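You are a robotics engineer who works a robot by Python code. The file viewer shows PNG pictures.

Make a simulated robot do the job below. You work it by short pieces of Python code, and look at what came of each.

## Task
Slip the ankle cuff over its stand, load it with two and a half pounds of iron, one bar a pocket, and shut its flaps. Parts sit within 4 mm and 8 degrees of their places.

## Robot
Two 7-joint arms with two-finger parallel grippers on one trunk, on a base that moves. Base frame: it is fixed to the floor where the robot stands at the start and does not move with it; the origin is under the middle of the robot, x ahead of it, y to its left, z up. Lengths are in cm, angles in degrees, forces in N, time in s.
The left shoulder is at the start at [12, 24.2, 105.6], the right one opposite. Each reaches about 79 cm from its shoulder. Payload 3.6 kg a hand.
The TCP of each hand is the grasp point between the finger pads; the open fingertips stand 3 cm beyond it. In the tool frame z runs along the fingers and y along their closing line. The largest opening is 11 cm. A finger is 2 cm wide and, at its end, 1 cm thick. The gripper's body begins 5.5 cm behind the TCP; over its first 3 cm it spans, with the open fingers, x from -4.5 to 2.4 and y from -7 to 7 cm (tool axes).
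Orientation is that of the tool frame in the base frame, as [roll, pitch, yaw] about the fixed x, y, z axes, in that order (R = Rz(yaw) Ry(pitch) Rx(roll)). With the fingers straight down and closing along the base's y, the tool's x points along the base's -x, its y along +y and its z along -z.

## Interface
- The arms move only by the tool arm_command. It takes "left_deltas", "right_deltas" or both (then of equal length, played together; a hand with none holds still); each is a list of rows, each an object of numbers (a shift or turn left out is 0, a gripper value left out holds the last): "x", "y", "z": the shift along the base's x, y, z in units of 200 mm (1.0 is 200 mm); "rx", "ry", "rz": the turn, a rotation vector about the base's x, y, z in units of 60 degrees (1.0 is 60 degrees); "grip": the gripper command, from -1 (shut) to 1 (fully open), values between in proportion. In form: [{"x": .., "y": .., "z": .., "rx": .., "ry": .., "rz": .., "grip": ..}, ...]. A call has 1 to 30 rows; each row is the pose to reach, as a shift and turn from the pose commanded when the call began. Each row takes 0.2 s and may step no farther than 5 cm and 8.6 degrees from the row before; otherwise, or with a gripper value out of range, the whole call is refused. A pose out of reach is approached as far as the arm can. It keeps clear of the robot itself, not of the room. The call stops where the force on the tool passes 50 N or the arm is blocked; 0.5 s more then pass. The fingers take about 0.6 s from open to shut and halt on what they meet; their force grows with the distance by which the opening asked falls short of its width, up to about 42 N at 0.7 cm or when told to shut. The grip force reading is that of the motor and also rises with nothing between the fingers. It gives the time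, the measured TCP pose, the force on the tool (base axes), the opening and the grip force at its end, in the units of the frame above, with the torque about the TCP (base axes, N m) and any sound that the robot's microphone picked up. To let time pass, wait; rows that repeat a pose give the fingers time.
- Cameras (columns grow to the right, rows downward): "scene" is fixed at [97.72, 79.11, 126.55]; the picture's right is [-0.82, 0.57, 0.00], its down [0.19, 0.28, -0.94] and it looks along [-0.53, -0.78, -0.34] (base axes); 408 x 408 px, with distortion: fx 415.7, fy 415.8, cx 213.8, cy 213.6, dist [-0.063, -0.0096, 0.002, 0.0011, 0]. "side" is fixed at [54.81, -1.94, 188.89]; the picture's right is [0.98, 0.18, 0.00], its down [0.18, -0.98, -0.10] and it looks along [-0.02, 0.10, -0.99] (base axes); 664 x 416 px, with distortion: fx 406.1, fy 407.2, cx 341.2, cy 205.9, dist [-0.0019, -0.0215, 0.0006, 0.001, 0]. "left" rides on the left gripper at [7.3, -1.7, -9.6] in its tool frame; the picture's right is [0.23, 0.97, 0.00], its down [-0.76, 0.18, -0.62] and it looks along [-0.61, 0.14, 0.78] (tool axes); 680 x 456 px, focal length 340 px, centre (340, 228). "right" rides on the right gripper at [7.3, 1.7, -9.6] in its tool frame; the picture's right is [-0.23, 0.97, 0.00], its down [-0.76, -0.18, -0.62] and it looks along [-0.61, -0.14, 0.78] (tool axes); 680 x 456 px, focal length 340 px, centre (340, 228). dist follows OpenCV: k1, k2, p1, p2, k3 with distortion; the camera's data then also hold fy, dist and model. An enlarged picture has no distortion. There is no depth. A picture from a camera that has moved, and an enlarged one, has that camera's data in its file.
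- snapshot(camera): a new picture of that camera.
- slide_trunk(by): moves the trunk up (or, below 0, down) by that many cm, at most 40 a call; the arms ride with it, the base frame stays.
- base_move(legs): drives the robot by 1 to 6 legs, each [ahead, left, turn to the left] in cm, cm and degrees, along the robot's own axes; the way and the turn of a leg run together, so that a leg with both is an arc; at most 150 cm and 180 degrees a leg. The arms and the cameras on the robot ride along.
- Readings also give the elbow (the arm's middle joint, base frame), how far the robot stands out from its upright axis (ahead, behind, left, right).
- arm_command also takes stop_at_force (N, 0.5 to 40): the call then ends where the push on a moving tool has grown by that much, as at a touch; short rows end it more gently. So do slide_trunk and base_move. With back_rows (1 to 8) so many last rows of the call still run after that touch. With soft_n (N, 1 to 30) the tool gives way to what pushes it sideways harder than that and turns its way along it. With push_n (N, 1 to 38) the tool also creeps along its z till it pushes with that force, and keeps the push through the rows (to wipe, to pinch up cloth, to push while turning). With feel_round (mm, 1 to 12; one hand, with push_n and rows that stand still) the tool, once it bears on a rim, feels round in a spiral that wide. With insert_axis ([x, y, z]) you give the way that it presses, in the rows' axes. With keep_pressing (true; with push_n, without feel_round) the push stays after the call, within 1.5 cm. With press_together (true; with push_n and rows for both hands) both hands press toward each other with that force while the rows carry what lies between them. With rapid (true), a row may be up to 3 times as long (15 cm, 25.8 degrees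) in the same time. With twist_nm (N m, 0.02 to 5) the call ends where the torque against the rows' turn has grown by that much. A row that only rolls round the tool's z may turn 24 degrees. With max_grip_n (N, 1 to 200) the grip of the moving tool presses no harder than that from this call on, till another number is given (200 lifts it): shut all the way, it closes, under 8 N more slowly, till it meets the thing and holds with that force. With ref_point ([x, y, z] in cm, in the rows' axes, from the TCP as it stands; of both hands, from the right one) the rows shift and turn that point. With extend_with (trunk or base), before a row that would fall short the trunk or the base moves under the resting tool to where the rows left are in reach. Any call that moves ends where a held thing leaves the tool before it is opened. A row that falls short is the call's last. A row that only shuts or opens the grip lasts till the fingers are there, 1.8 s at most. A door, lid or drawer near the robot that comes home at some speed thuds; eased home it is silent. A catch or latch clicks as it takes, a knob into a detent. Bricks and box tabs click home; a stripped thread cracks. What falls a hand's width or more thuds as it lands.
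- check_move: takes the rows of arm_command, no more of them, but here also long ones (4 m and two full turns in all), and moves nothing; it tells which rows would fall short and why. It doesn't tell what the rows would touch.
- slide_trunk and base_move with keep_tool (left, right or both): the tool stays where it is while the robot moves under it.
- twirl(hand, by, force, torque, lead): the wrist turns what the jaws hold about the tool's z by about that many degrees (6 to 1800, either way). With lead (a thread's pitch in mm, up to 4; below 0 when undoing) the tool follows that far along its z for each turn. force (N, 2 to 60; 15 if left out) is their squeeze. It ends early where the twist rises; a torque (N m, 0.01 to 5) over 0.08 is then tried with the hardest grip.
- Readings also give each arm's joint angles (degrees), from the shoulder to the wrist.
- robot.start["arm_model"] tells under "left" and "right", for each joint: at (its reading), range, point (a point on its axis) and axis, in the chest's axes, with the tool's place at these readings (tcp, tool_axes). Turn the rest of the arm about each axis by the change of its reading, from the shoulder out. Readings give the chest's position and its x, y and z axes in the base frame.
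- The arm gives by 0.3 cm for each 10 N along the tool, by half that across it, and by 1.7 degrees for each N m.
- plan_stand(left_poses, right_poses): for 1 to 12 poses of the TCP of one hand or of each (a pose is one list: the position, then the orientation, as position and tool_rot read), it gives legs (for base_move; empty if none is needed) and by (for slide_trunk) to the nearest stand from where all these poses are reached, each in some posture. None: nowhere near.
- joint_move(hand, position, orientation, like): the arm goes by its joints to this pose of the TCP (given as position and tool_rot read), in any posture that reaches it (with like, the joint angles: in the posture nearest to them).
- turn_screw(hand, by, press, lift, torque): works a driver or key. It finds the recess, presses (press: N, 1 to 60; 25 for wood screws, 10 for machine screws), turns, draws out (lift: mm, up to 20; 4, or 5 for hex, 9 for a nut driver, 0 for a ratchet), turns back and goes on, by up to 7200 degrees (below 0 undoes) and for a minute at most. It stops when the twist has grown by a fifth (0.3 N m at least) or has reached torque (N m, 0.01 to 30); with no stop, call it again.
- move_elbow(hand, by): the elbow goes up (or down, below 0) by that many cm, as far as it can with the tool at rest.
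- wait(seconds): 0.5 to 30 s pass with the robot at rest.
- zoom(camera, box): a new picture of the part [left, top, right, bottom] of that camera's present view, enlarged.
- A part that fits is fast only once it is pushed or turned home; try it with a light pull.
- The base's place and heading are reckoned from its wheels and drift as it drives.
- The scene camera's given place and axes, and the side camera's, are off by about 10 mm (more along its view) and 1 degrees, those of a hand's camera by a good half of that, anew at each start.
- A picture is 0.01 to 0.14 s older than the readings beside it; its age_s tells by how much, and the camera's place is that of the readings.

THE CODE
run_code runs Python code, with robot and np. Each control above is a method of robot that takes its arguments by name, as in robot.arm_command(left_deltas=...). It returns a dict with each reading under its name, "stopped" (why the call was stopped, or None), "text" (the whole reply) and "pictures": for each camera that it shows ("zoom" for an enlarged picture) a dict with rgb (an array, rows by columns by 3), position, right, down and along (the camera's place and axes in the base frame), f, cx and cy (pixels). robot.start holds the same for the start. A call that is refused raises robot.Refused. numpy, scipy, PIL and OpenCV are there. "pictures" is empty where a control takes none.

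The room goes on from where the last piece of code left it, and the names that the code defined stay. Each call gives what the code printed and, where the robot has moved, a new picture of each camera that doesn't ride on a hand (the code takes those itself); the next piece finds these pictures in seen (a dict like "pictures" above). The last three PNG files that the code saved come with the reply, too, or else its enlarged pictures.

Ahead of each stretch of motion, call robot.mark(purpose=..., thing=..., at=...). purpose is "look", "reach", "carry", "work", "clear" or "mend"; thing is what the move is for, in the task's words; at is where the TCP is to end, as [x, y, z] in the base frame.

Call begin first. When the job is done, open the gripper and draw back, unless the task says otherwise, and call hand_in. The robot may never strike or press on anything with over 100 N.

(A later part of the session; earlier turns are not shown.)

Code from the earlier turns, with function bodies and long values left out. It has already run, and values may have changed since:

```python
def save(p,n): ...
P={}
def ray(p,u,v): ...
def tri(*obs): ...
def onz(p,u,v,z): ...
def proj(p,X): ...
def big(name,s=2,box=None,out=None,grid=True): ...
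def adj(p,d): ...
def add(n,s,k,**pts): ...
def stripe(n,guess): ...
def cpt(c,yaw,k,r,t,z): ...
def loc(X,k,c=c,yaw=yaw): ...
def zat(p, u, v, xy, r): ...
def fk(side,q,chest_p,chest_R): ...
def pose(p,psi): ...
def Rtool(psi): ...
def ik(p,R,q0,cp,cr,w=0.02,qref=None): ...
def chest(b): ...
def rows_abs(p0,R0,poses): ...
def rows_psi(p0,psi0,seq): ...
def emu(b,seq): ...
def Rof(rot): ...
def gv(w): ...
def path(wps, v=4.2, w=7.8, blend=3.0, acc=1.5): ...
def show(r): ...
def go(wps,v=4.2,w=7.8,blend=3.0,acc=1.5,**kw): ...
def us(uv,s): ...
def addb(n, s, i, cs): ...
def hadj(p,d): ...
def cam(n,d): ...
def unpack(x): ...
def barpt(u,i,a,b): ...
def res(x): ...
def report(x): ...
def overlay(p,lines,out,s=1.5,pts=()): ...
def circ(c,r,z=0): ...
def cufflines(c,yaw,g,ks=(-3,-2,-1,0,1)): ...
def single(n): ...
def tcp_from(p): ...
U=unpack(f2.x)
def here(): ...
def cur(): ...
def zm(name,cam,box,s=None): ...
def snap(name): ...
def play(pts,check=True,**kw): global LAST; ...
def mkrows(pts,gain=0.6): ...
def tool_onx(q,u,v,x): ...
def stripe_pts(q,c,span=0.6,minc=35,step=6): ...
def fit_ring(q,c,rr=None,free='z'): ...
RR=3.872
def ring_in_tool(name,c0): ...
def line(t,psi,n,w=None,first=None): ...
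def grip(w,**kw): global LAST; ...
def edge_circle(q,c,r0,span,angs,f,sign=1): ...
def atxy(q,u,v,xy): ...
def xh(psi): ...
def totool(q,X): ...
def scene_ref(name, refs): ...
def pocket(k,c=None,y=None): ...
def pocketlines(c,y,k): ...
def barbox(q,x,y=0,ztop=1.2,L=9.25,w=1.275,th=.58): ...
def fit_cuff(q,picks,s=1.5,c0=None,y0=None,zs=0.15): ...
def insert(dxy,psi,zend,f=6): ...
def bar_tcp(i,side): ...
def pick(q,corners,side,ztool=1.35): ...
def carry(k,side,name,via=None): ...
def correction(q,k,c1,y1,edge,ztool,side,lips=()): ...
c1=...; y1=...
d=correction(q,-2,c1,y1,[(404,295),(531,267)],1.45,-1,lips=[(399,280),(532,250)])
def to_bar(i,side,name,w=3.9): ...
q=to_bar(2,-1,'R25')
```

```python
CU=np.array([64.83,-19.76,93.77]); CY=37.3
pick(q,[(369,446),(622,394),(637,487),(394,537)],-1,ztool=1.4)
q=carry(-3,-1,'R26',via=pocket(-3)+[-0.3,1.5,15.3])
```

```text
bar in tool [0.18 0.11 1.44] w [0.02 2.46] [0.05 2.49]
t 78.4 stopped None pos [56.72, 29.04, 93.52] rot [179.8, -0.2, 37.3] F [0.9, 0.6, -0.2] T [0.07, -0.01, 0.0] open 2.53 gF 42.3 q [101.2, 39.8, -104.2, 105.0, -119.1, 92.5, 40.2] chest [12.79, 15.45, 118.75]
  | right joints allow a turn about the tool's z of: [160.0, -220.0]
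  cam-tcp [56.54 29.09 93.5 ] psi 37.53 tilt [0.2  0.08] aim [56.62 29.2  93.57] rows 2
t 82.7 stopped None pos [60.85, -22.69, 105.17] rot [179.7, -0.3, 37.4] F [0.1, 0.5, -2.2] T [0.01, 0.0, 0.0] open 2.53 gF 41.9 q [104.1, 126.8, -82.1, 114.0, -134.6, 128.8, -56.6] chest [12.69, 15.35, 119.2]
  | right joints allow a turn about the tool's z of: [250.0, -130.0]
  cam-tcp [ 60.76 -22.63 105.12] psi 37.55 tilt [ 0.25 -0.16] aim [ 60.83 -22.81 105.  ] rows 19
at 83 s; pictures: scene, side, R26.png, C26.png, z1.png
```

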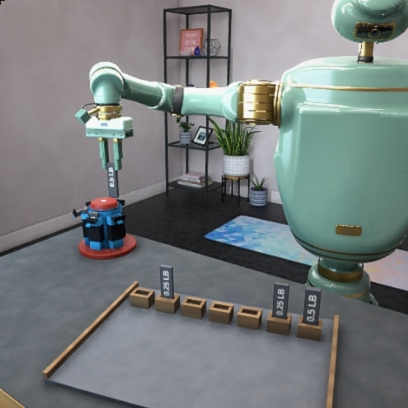

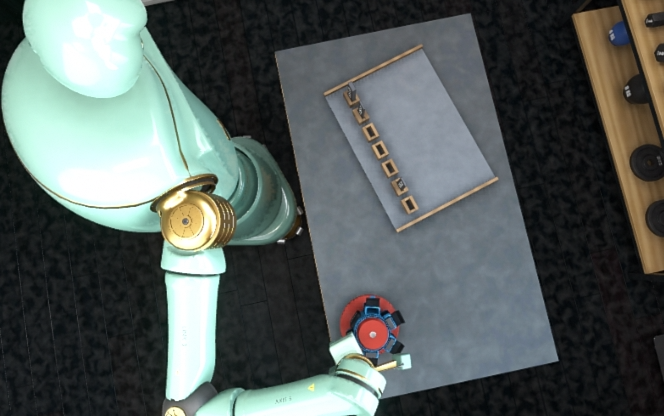

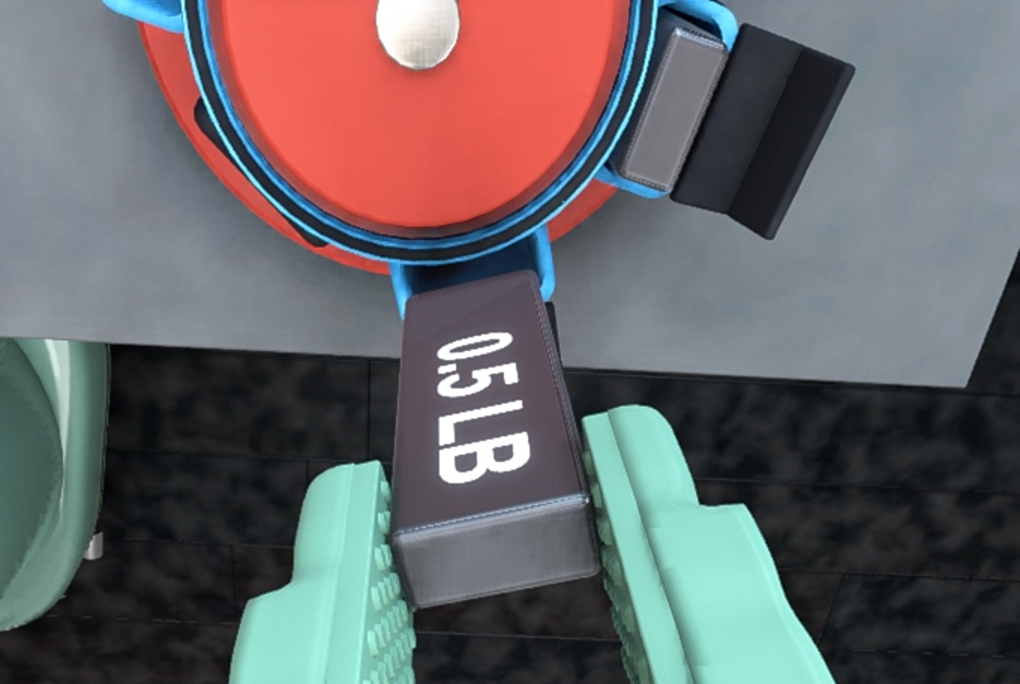

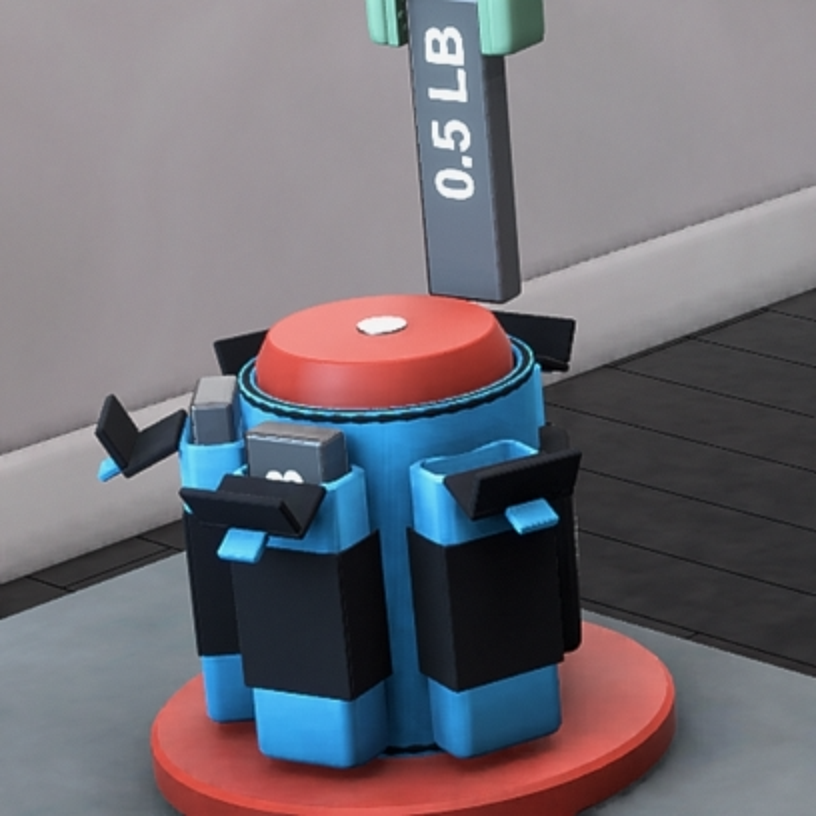

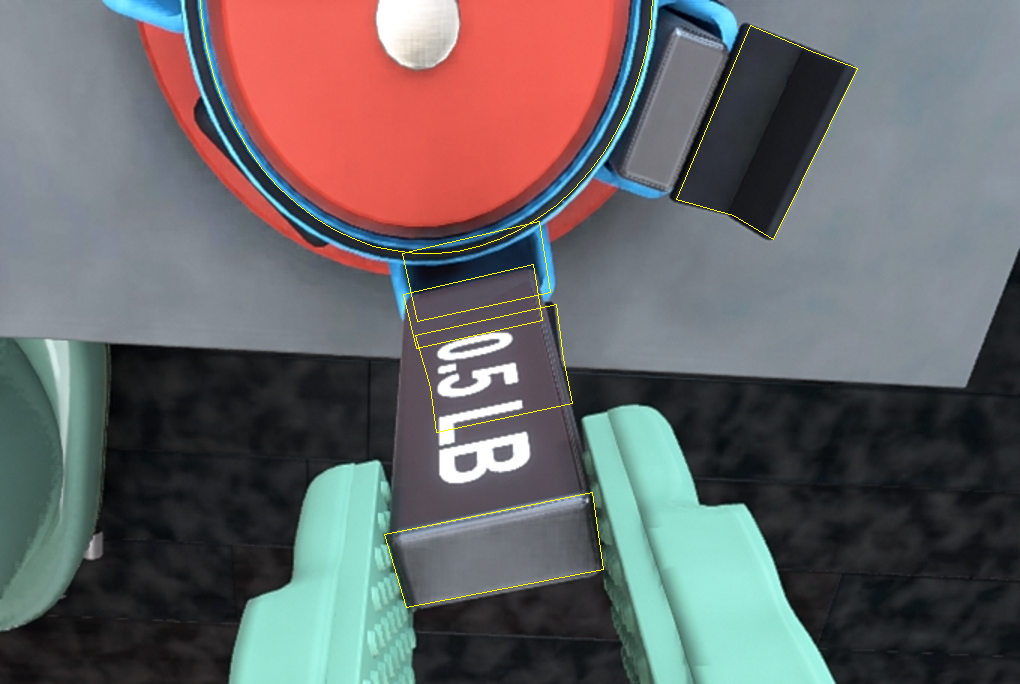

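```python
c1,y1=fit_cuff(q,{-2:dict(Ap=(743,23),Am=(671,199),Cp=(853,67),Cm=(771,238),Bp=(804,46),Bm=(729,214)),-3:dict(Ap=(553,302))},zs=0.07)
xr=fit_ring(q,c1,rr=RR); print(xr[::2]); xr2=fit_ring(q,c1,free='r'); print(xr2[::2])
c1[:2]=(c1[:2]+xr2[0][:2])/2
d=correction(q,-3,c1,y1,[(406,297),(534,268)],1.42,-1,lips=[(403,282),(537,252)])
```

```text
cuff [ 64.79 -19.65  93.79  37.56] rms px 0.69
(array([ 64.79, -19.64,  93.83]), (31, 31, 0.004))
(array([ 64.78, -19.64,   3.88]), (31, 31, 0.004))
bar edge in tool [[ 0.72 -1.23 10.54]
 [ 0.71  1.26 10.55]]
bar edge in cuff [ 4.28 -0.03  0.79] [array([ 4.27, -1.27,  0.79]), array([4.29, 1.21, 0.79])]
 lip [ 4.63 -1.47 -1.5 ]
 lip [ 4.66  1.4  -1.5 ]
dr -0.057834627286895035 dt 0.029638094647525648 [0.06 0.01 0.  ]
at 83 s; pictures: none, as the robot has not moved
```

```python
insert(d,y1,95.55)
zm('R27','right',[190,20,540,255],1.5);
```

```text
t 87.2 stopped None pos [61.15, -22.79, 95.37] rot [-179.9, 0.1, 37.4] F [0.2, 0.6, -2.5] T [0.0, -0.01, -0.02] open 2.53 gF 42.5 q [114.4, 129.1, -103.8, 113.2, -137.2, 114.0, -49.9] chest [12.61, 15.08, 119.36]
  | right joints allow a turn about the tool's z of: [240.0, -130.0]
  cam-tcp [ 60.83 -23.01  95.49] psi 37.54 tilt [-0.27  0.15] aim [ 60.82 -22.62  95.55] rows 13
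at 87 s; pictures: scene, side, R27.png
```

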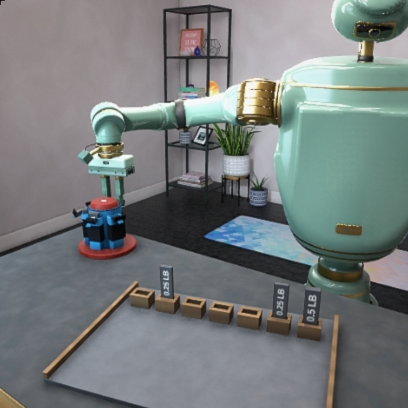

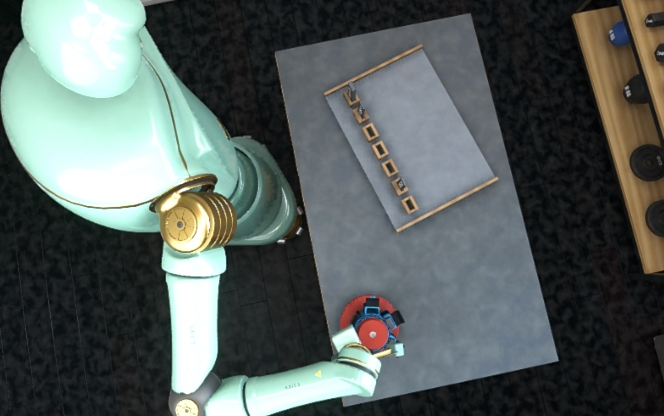

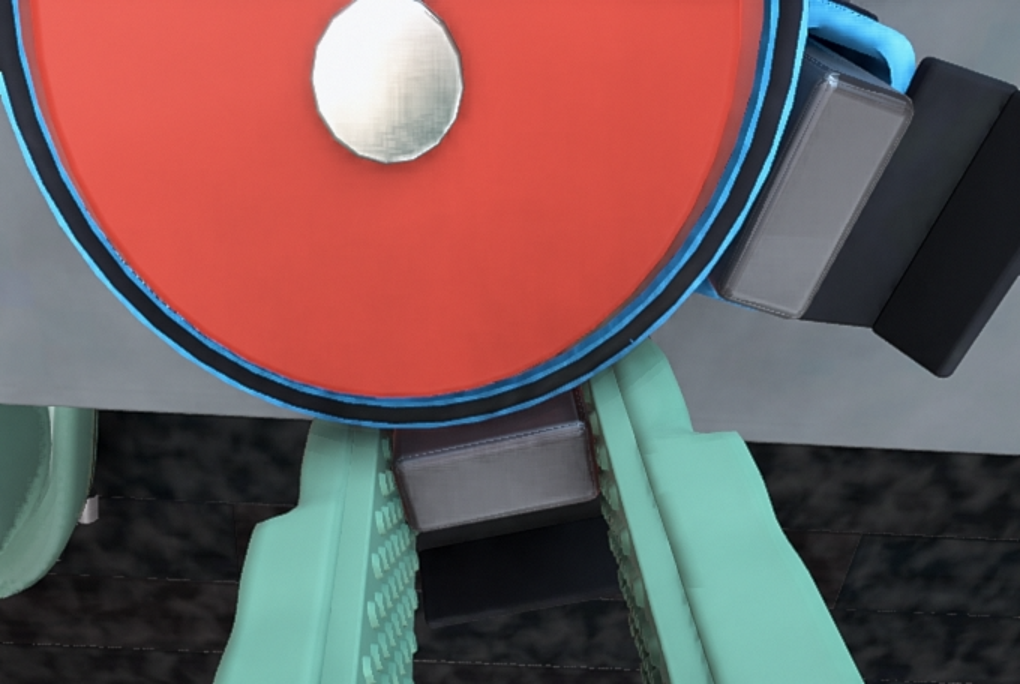

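```python
robot.mark(purpose='clear',thing='0.5 lb iron bar',at=[60.9,-22.9,101])
grip(3.55); BOFF=np.array([0.03,0.12,0])
q=to_bar(0,1,'R28')
zm('S28','side',[335,295,411,371],1.5); zm('C28','scene',[70,180,140,250],2);
```

```text
t 87.8 stopped None pos [61.0, -22.81, 95.55] rot [-179.9, 0.1, 37.4] F [0.7, -0.1, -0.1] T [0.02, 0.01, 0.0] open 3.54 gF 0.0 q [114.3, 129.1, -103.7, 113.3, -137.1, 114.1, -49.8] chest [12.6, 15.1, 119.36]
  | right joints allow a turn about the tool's z of: [240.0, -130.0]
t 92.4 stopped None pos [50.51, 37.77, 93.2] rot [179.8, 0.0, 37.5] F [0.0, -0.3, -0.2] T [-0.01, 0.04, -0.02] open 3.93 gF 0.0 q [100.4, 20.5, -106.1, 93.0, -114.9, 89.2, 48.3] chest [12.53, 15.26, 119.68]
  | right joints allow a turn about the tool's z of: [150.0, -220.0]
  cam-tcp [50.44 37.81 93.39] psi 37.52 tilt [ 0.2  -0.23] aim [50.39 37.94 93.5 ] rows 20
at 92 s; pictures: scene, side, R28.png, S28.png, C28.png
```

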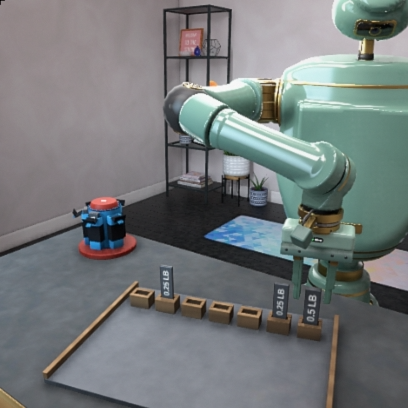

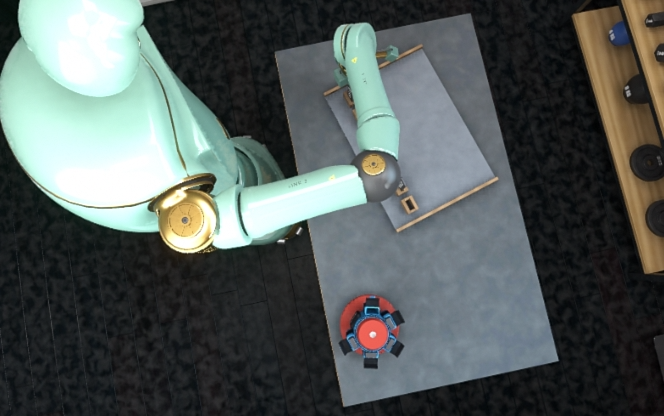

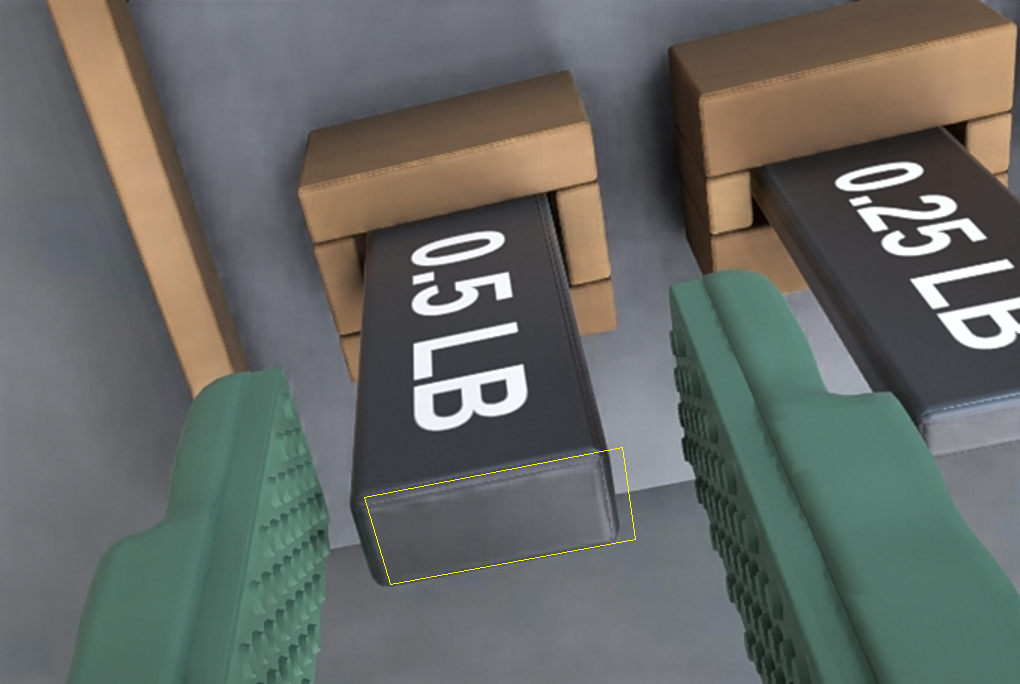

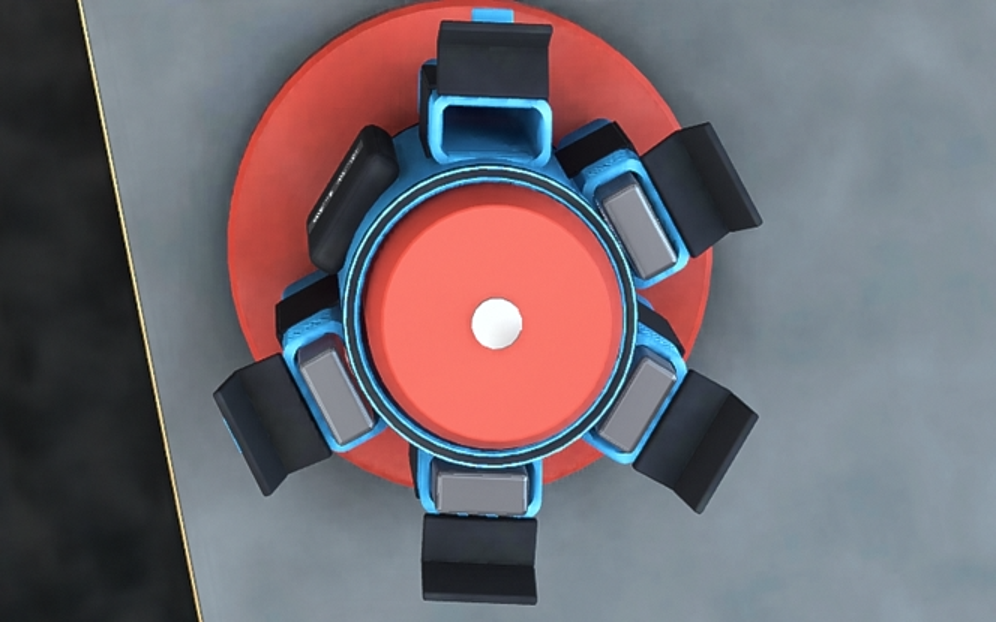

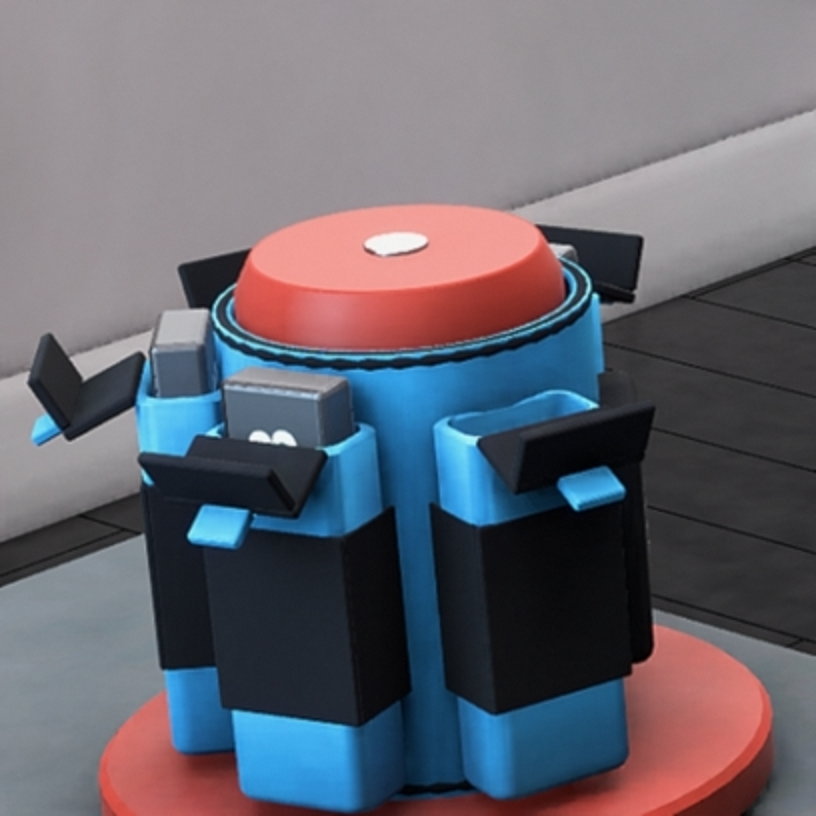

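```python
CU=np.array([64.82,-19.74,93.78]); CY=37.7
pick(q,[(351,501),(609,448),(620,538),(378,587)],1,ztool=1.4)
def carry(k,side,name,via=None,up=13.0):
    p,R,a=cur(); ang=CY+60*k; psi=ang if side>0 else (ang+180+180)%360-180
    t=pocket(k)+0.25*xh(ang); t[2]=105.0
    robot.mark(purpose='carry',thing='0.5 lb iron bar',at=[float(t[0]),float(t[1]),95.5])
    go([(p+[0,0,up],a),(via,psi),(t,psi)],v=4.2,w=8.0,acc=1.1,blend=3.5)
    zm(name,'right',[215,20,515,221],1.5); zm('C'+name[1:],'scene',[62,165,152,255],2)
    q=hadj(P[name],U['d']['H']); overlay(q,cufflines(CU,CY,U['g'])+pocketlines(CU,CY,k)+barbox(q,-.25*side,0,1.35,9.15,th=.54,w=1.26),'z1.png'); return q
q=carry(1,1,'R29',via=pocket(1)+[-0.8,4,14.2],up=14)
```

```text
bar in tool [-0.24 -0.14  1.22] w [0.02 2.54] [0.04 2.5 ]
t 93.4 stopped None pos [50.45, 37.94, 93.36] rot [179.8, 0.0, 37.5] F [0.0, -0.6, 0.8] T [-0.01, 0.0, 0.0] open 2.54 gF 42.0 q [100.5, 20.3, -106.0, 92.8, -114.8, 89.4, 48.3] chest [12.54, 15.27, 119.68]
  | right joints allow a turn about the tool's z of: [150.0, -220.0]
  cam-tcp [50.33 37.93 93.57] psi 37.5 tilt [ 0.1  -0.29] aim [50.37 37.93 93.57] rows 2
t 97.7 stopped None pos [64.31, -14.84, 104.99] rot [-179.9, -0.1, 97.3] F [-0.5, 0.5, -2.4] T [0.0, -0.02, 0.03] open 2.54 gF 42.0 q [118.2, 113.9, -94.9, 114.9, -141.7, 134.6, -106.2] chest [12.55, 15.08, 120.21]
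  | right joints allow a turn about the tool's z of: [290.0, -80.0]
  cam-tcp [ 64.32 -14.86 105.1 ] psi 97.33 tilt [-0.05 -0.05] aim [ 64.15 -14.76 105.  ] rows 19
at 98 s; pictures: scene, side, R29.png, C29.png, z1.png
```

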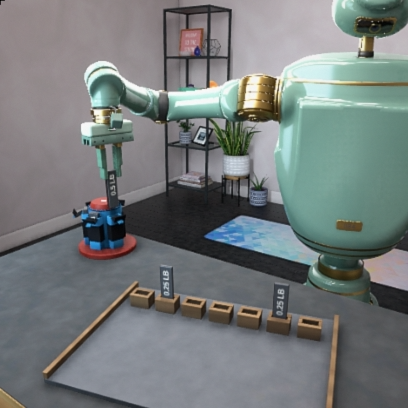

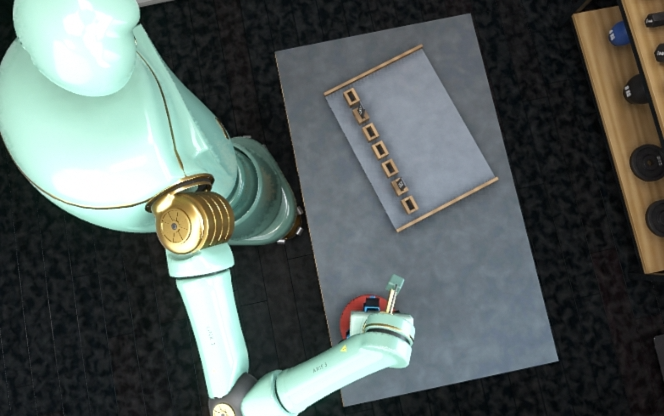

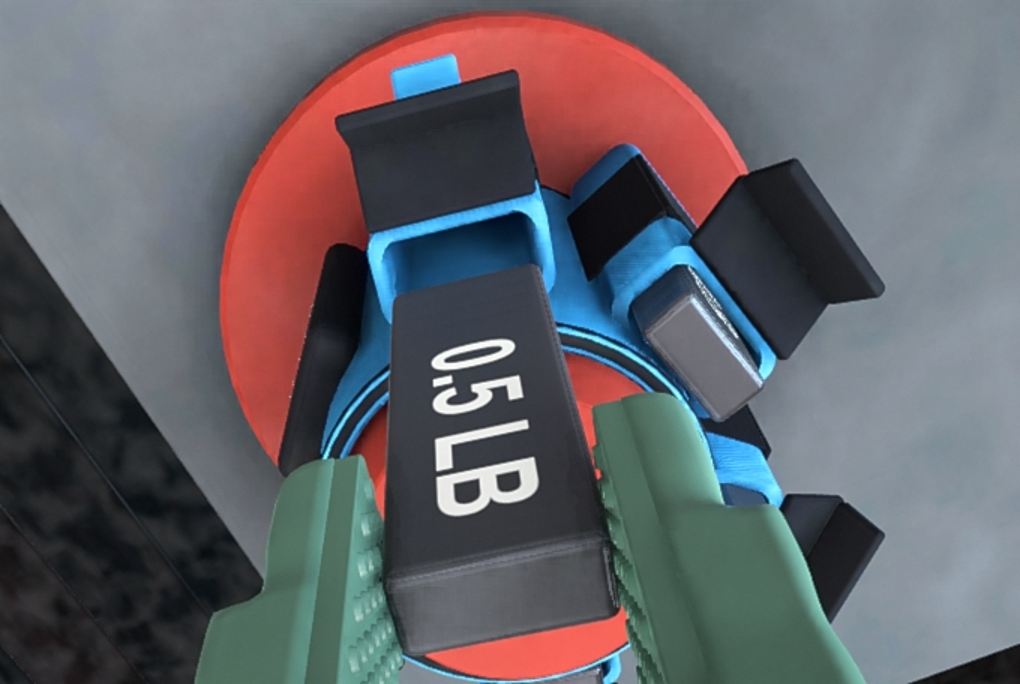

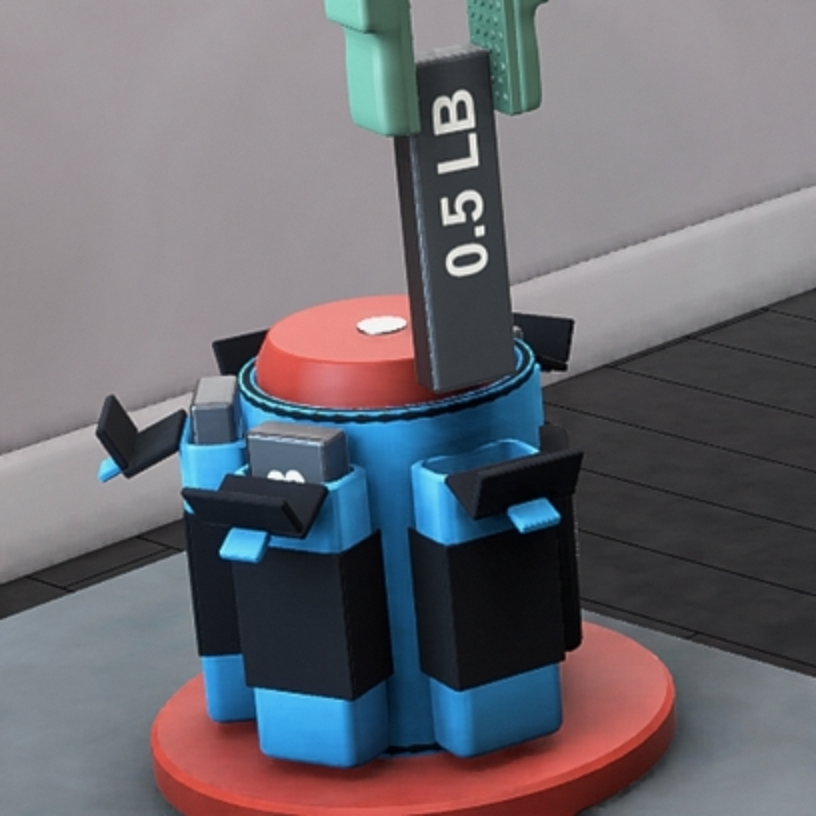

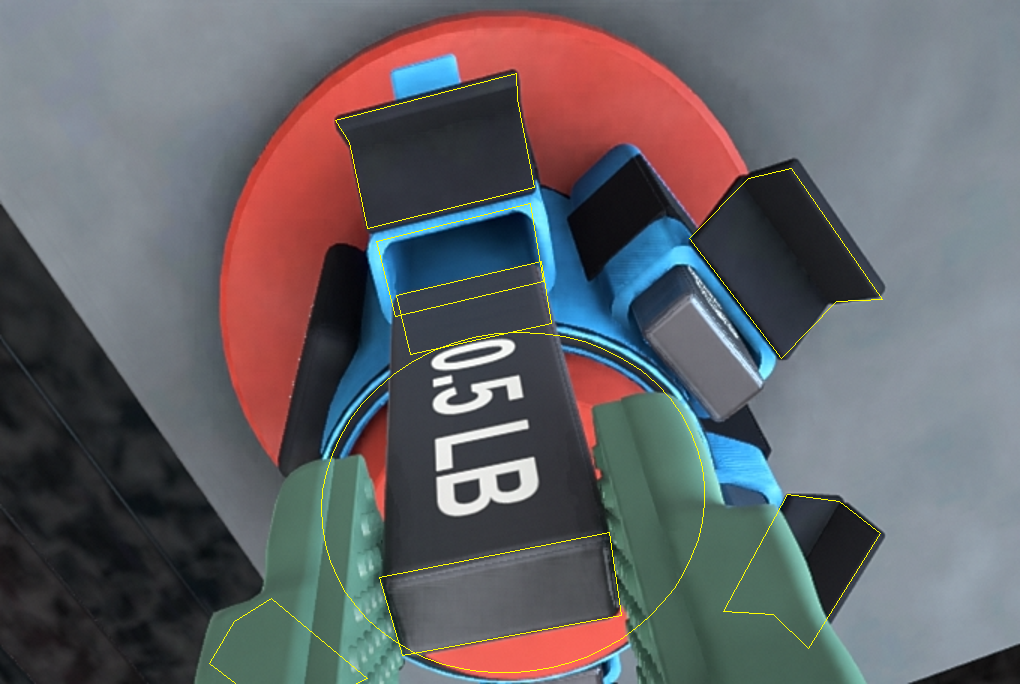

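```python
c1,y1=fit_cuff(q,{1:dict(Ap=(368,233),Am=(538,191),Cp=(337,122),Cm=(517,74),Dp=(392,71),Dm=(455,54)),0:dict(Ap=(690,241),Am=(783,360)),-1:dict(Ap=(785,495),Cp=(883,534))},zs=0.06)
d=correction(q,1,c1,y1,[(394,297),(538,263)],1.3,1,lips=[(453,226),(385,270),(533,237)])
```

```text
cuff [ 64.85 -19.78  93.78  37.78] rms px 0.91
bar edge in tool [[ 0.29 -1.3  10.42]
 [ 0.31  1.2  10.42]]
bar edge in cuff [ 5.24 -0.09  0.89] [array([5.24, 1.16, 0.89]), array([ 5.24, -1.33,  0.89])]
 lip [ 5.48  0.03 -1.5 ]
 lip [ 5.    1.45 -1.5 ]
 lip [ 4.95 -1.37 -1.5 ]
dr 0.06331425243388189 dt 0.08613915951305495 [-0.09  0.05  0.  ]
at 98 s; pictures: none, as the robot has not moved
```

```python
insert(d,y1+60,95.55)
zm('R30','right',[190,70,540,305],1.5); zm('C30','scene',[70,180,140,250],2);
```

```text
t 102.1 stopped None pos [64.2, -14.65, 95.58] rot [-179.9, 0.0, 97.7] F [0.6, 0.1, -2.8] T [0.06, -0.01, -0.01] open 2.54 gF 42.2 q [122.1, 117.1, -114.5, 114.8, -137.7, 112.7, -94.8] chest [12.54, 15.06, 120.21]
  | right joints allow a turn about the tool's z of: [280.0, -80.0]
  cam-tcp [ 64.18 -14.82  95.48] psi 97.8 tilt [-0.16 -0.06] aim [ 64.23 -14.81  95.55] rows 13
at 102 s; pictures: scene, side, R30.png, C30.png
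```

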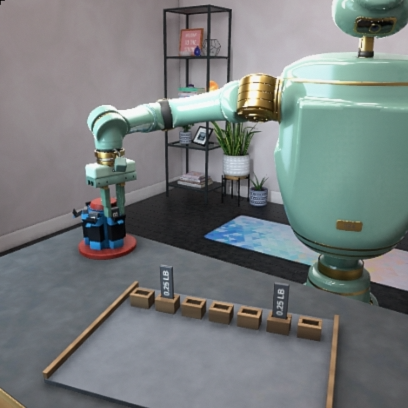

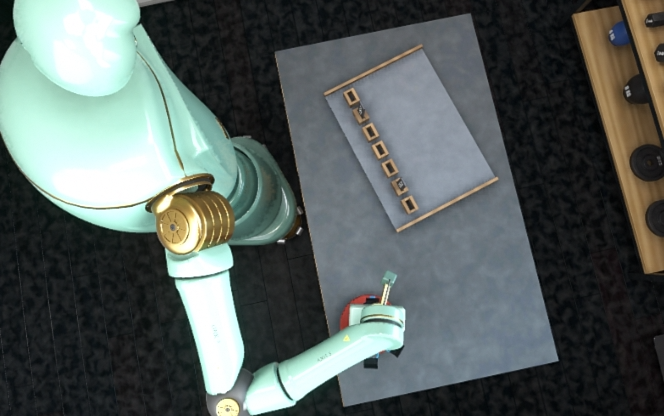

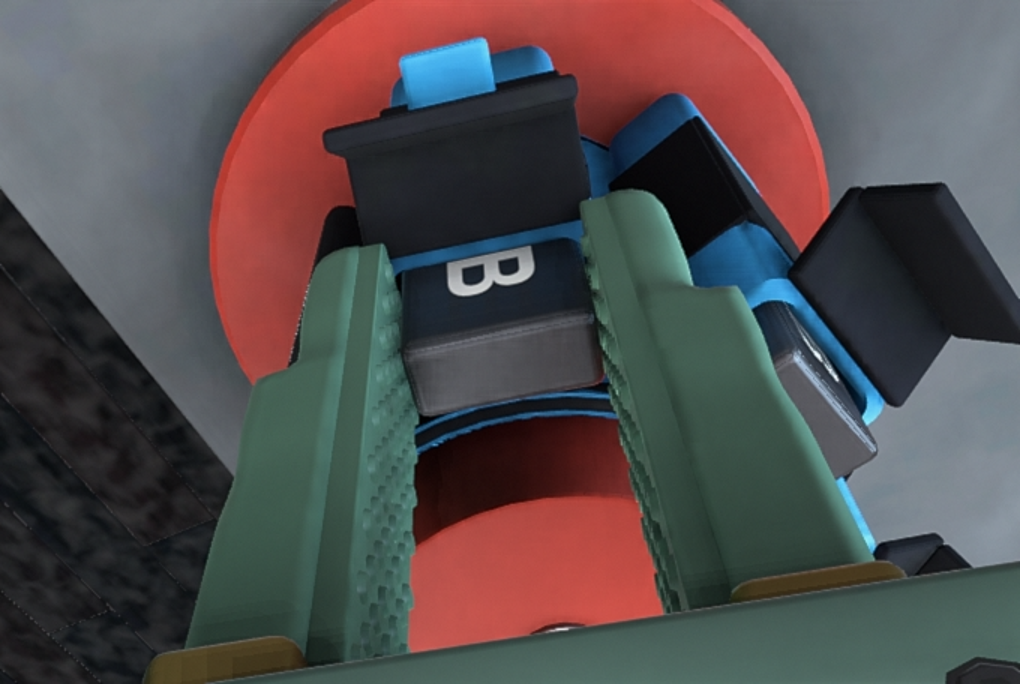

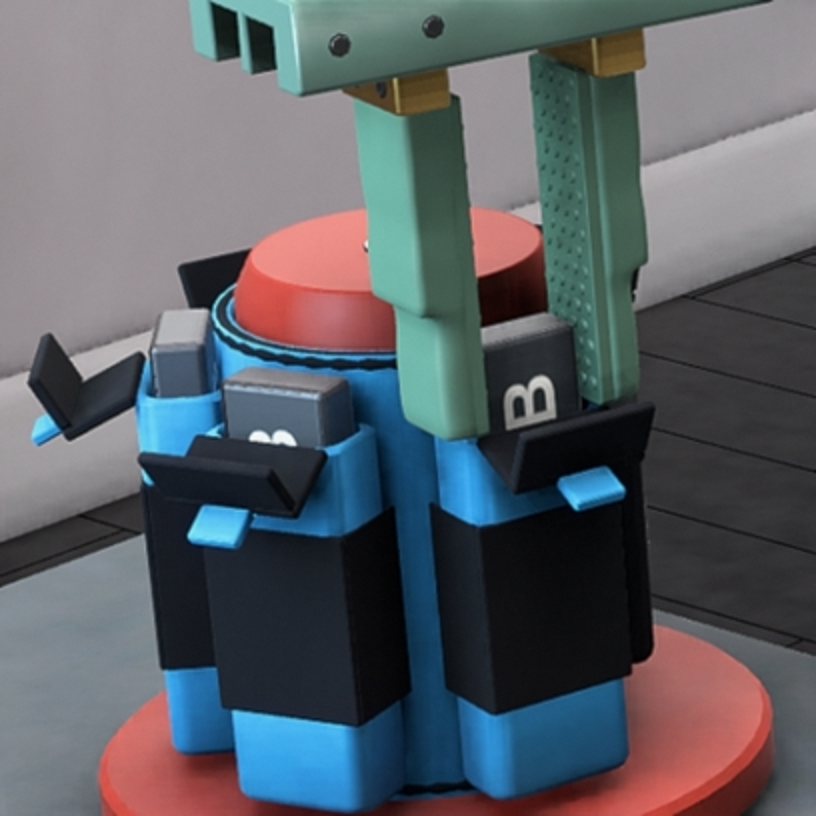

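```python
robot.mark(purpose='clear',thing='0.5 lb iron bar',at=[64.2,-14.8,98])
grip(3.3)
zm('R31','right',[190,70,540,305],1.5)
zm('C31','scene',[62,190,130,258]); big('C31',6,box=(50,80,200,200),out='C31.png')
qc=adj(P['C31'],U['d']['C']); xs=fit_ring(qc,CU,free='r'); print(xs[::2])
```

```text
t 102.7 stopped None pos [64.11, -14.79, 95.52] rot [-179.9, 0.0, 97.7] F [-0.7, -0.5, 0.0] T [0.02, -0.01, 0.01] open 3.34 gF 0.0 q [122.0, 117.1, -114.5, 114.9, -137.7, 112.6, -94.7] chest [12.52, 15.07, 120.21]
  | right joints allow a turn about the tool's z of: [280.0, -80.0]
(array([ 64.92, -19.58,   3.9 ]), (13, 7, 0.006))
at 103 s; pictures: scene, side, R31.png, C31.png
```

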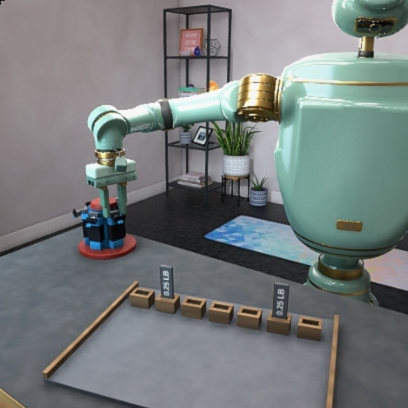

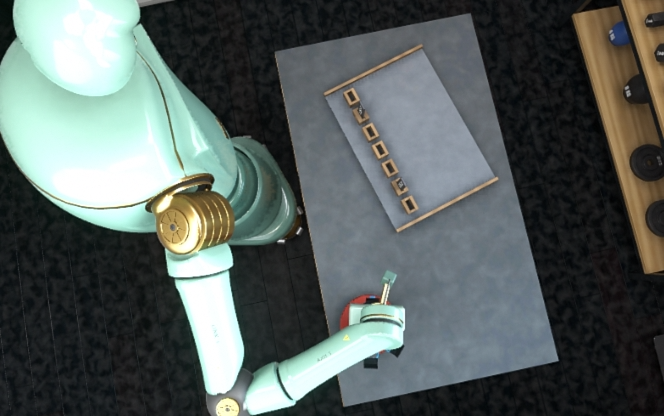

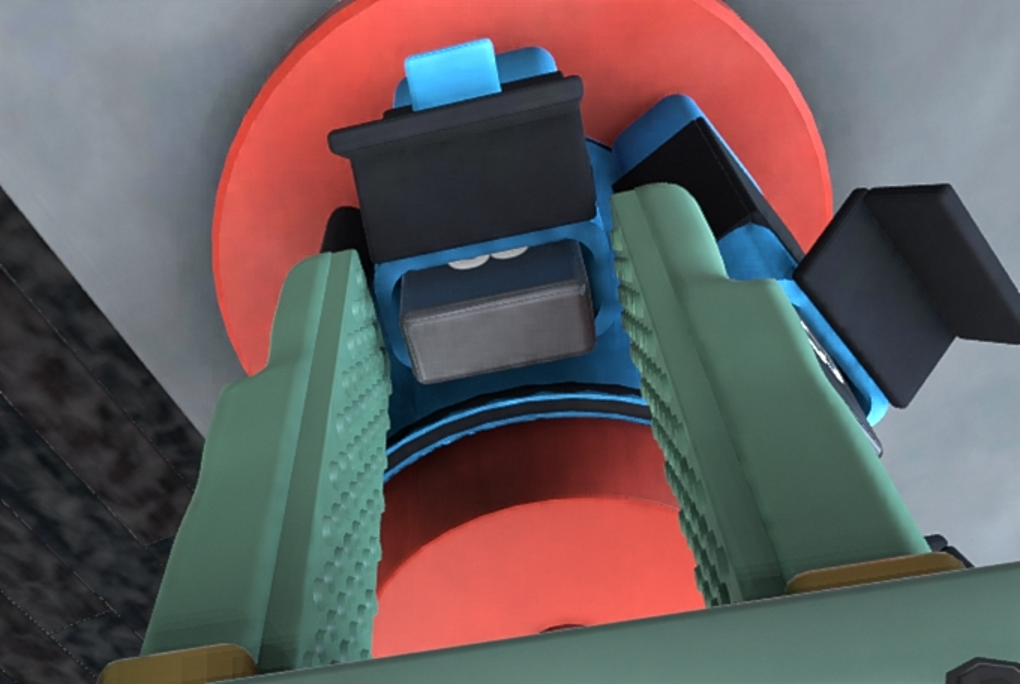

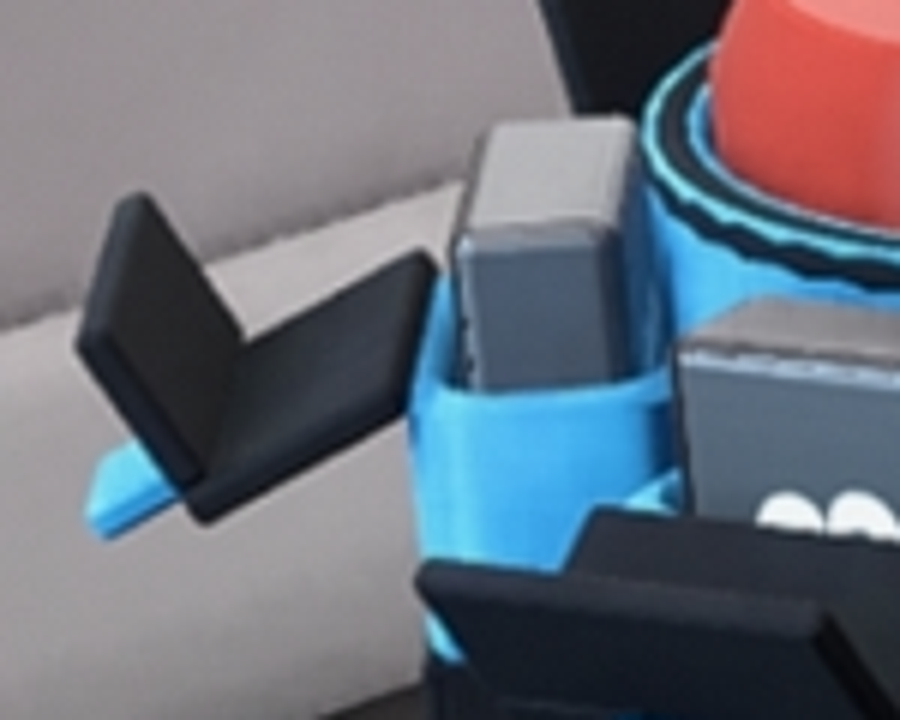

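```python
CU,CY=c1.copy(),y1
def crop(u,v): return (u+.5)/6-.5+50,(v+.5)/6-.5+80
gA=U['g']['A']
qc=scene_ref('C31',[(cpt(CU,CY,-1,gA[0],gA[2],gA[1]),np.array(crop(402,385))),(cpt(CU,CY,-1,gA[0],-gA[2],gA[1]),np.array(crop(427,256)))])
def on_t(q,u,v,k,t):
    o,d=ray(q,u,v); ol=loc(o,k,CU,CY); dl=loc(o+d,k,CU,CY)-ol; return (ol+dl*(t-ol[1])/dl[1])[[0,2]]
for nm,uv,t in [('tip outer',(76,346),1.55),('tip inner',(101,331),1.55),('inner corner',(208,478),1.55),('seg2 outer base',(181,492),1.55),('outer corner',(201,528),1.55),('hinge end top',(395,380),1.55),('hinge end low',(411,412),1.55),('tab tip top',(84,517),.6),('tab tip low',(102,541),.6),('bar top out',(457,237),1.27),('bar top in',(612,228),1.27),('lip outer',(418,392),1.6)]:
    print(nm,on_t(qc,*crop(*uv),-1,t))
```

```text
shift [ 0.1   0.09 -0.17] [-0.82  0.91  0.83 -0.9 ]
tip outer [ 7.88 -0.96]
tip inner [ 7.71 -0.87]
inner corner [ 7.1 -2. ]
seg2 outer base [ 7.3 -2.1]
outer corner [ 7.19 -2.37]
hinge end top [ 5.78 -1.37]
hinge end low [ 5.69 -1.61]
tab tip top [ 8.09 -2.56]
tab tip low [ 7.99 -2.75]
bar top out [ 5.29 -0.43]
bar top in [ 4.24 -0.44]
lip outer [ 5.63 -1.45]
at 103 s; pictures: none, as the robot has not moved
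```

```python
q=hadj(P['R31'],U['d']['H'])
c1,y1=fit_cuff(q,{1:dict(Ap=(373,264),Am=(597,219),Cp=(330,141),Cm=(581,85),Dp=(405,58),Dm=(491,39)),0:dict(Ap=(794,277),Am=(902,408))},zs=0.5)
overlay(q,cufflines(c1,y1,U['g']),'z1.png'); print('tcp in cuff',loc(q['tcp'],1,c1,y1))
HG=np.array([5.78,-1.52])
def arc(al,rho): return tuple(HG+rho*np.array([np.cos(np.radians(al)),np.sin(np.radians(al))]))
SW=[(8.12,-2.65),(8.0,-2.25),(7.88,-1.85),(7.76,-1.45),(7.60,-1.06),(7.40,-0.70),arc(41,1.82),arc(55,1.84),arc(69,1.86),arc(83,1.88),arc(97,1.90),arc(108,1.92),arc(117,1.93),arc(124,1.94),arc(129,1.95),arc(134,1.96)]
print(np.array(SW).round(2).tolist())
def etcp(k,re,ze,c=None,y=None): return cpt(CU if c is None else c,CY if y is None else y,k,re+1.0,0,ze+2.98)
zm('C31b','scene',[70,180,140,250],2)
qc=adj(P['C31b'],U['d']['C']); overlay(qc,cufflines(c1,y1,U['g']),'z2.png',s=2,pts=[q['tcp']+q['R']@np.array([1,s_*1.72,2.97]) for s_ in (1,-1)])
```

```text
cuff [ 64.68 -19.72  93.82  37.83] rms px 0.91
tcp in cuff [ 5.09 -0.01  1.68]
[[8.12, -2.65], [8.0, -2.25], [7.88, -1.85], [7.76, -1.45], [7.6, -1.06], [7.4, -0.7], [7.15, -0.33], [6.84, -0.01], [6.45, 0.22], [6.01, 0.35], [5.55, 0.37], [5.19, 0.31], [4.9, 0.2], [4.7, 0.09], [4.55, -0.0], [4.42, -0.11]]
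at 103 s; pictures: z1.png, C31b.png, z2.png
```

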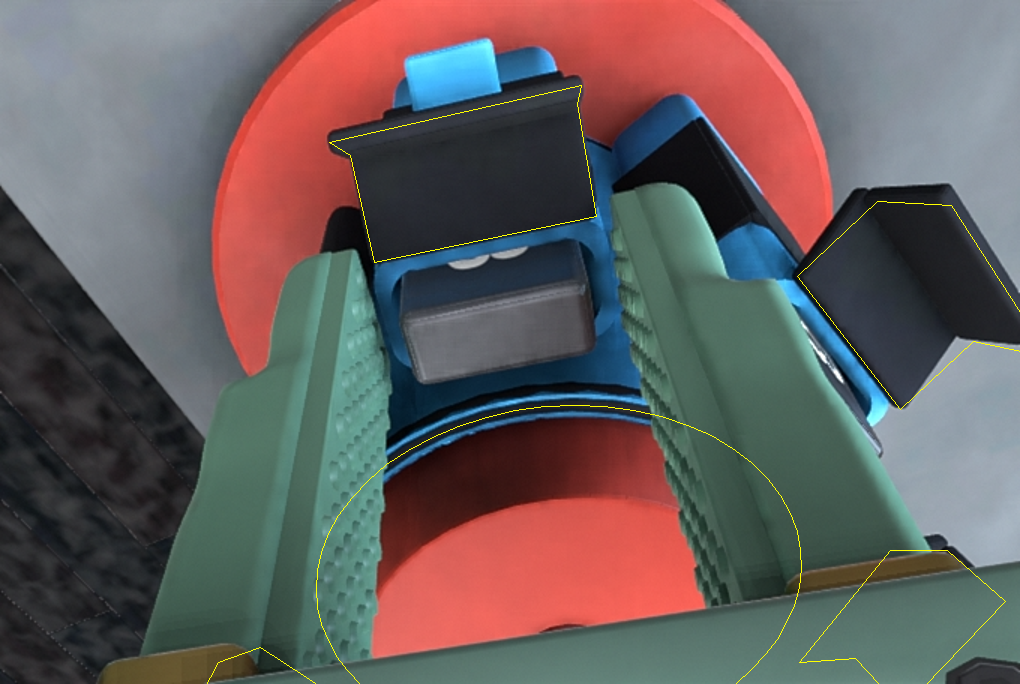

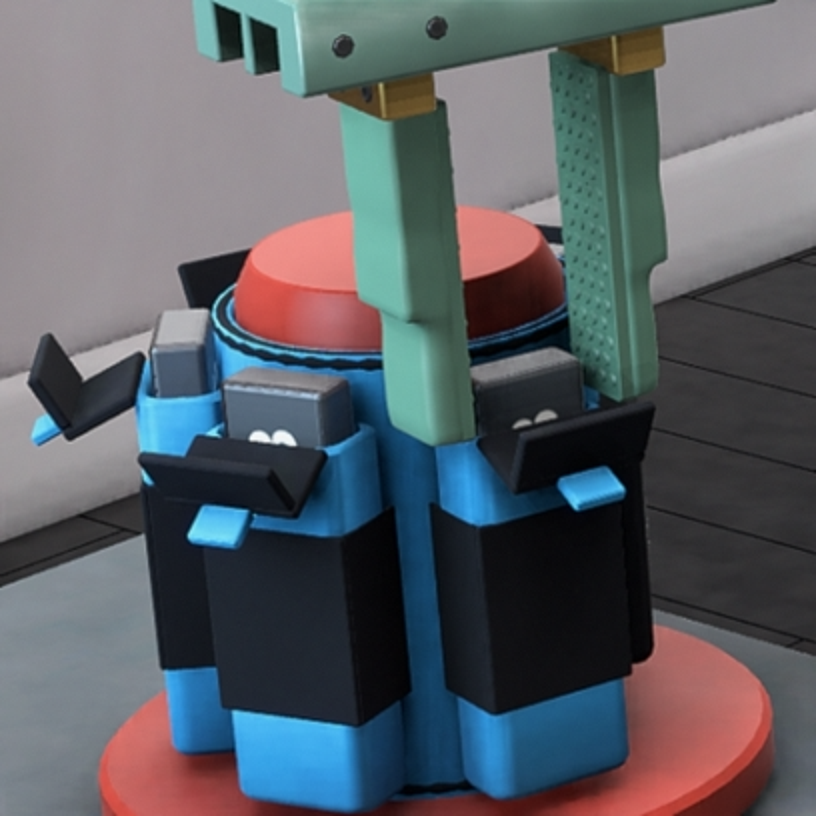

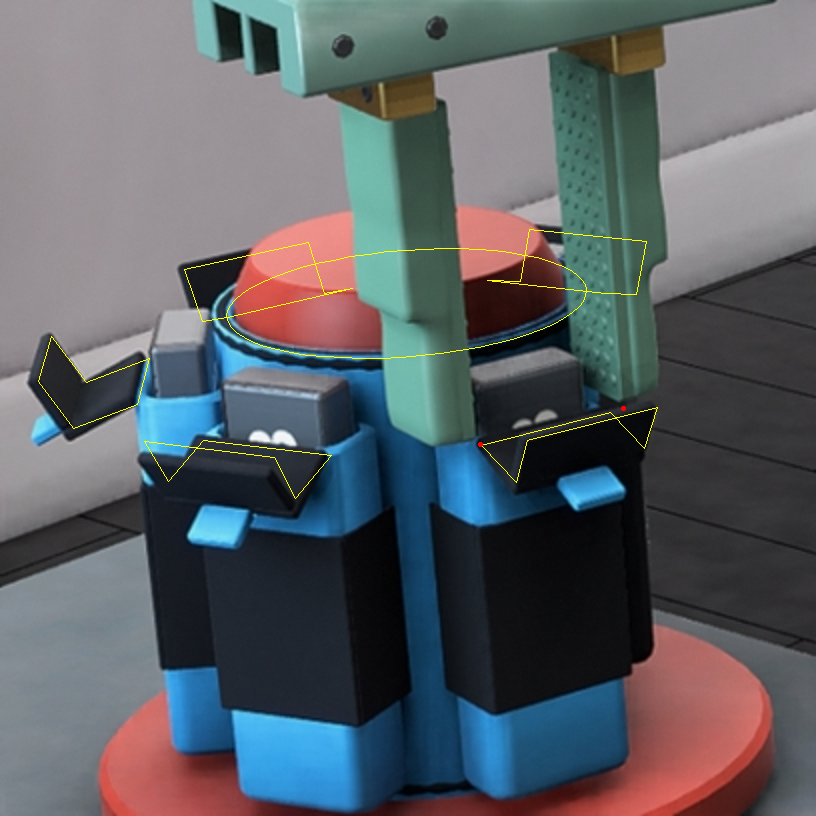

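```python
CU,CY=c1.copy(),y1
k=1; psi=CY+60*k
robot.mark(purpose='reach',thing='pocket flap',at=[float(v) for v in etcp(k,8.2,-2.8)])
go([(etcp(k,4.15,0.6),psi,None),(etcp(k,8.55,0.6),psi,1.85),(etcp(k,8.5,-2.7),psi,1.85),(etcp(k,8.22,-2.9),psi,1.85)],v=1.6,acc=0.6,blend=1.2)
zm('R32','right',[190,110,560,358],1.5); zm('C32','scene',[70,180,140,250],2)
q=hadj(P['R32'],U['d']['H']); overlay(q,cufflines(CU,CY,U['g']),'z1.png')
```

```text
t 104.6 stopped None pos [63.54, -10.6, 93.91] rot [-179.9, 0.0, 97.7] F [-0.1, 0.2, 0.6] T [0.0, 0.01, -0.02] open 1.84 gF 0.0 q [125.8, 113.3, -123.5, 118.1, -137.3, 108.0, -84.0] chest [12.46, 14.98, 120.52]
  | right joints allow a turn about the tool's z of: [280.0, -90.0]
  cam-tcp [ 63.53 -10.66  93.99] psi 97.73 tilt [-0.22  0.08] aim [ 63.43 -10.59  93.9 ] rows 8
at 105 s; pictures: scene, side, R32.png, C32.png, z1.png
```

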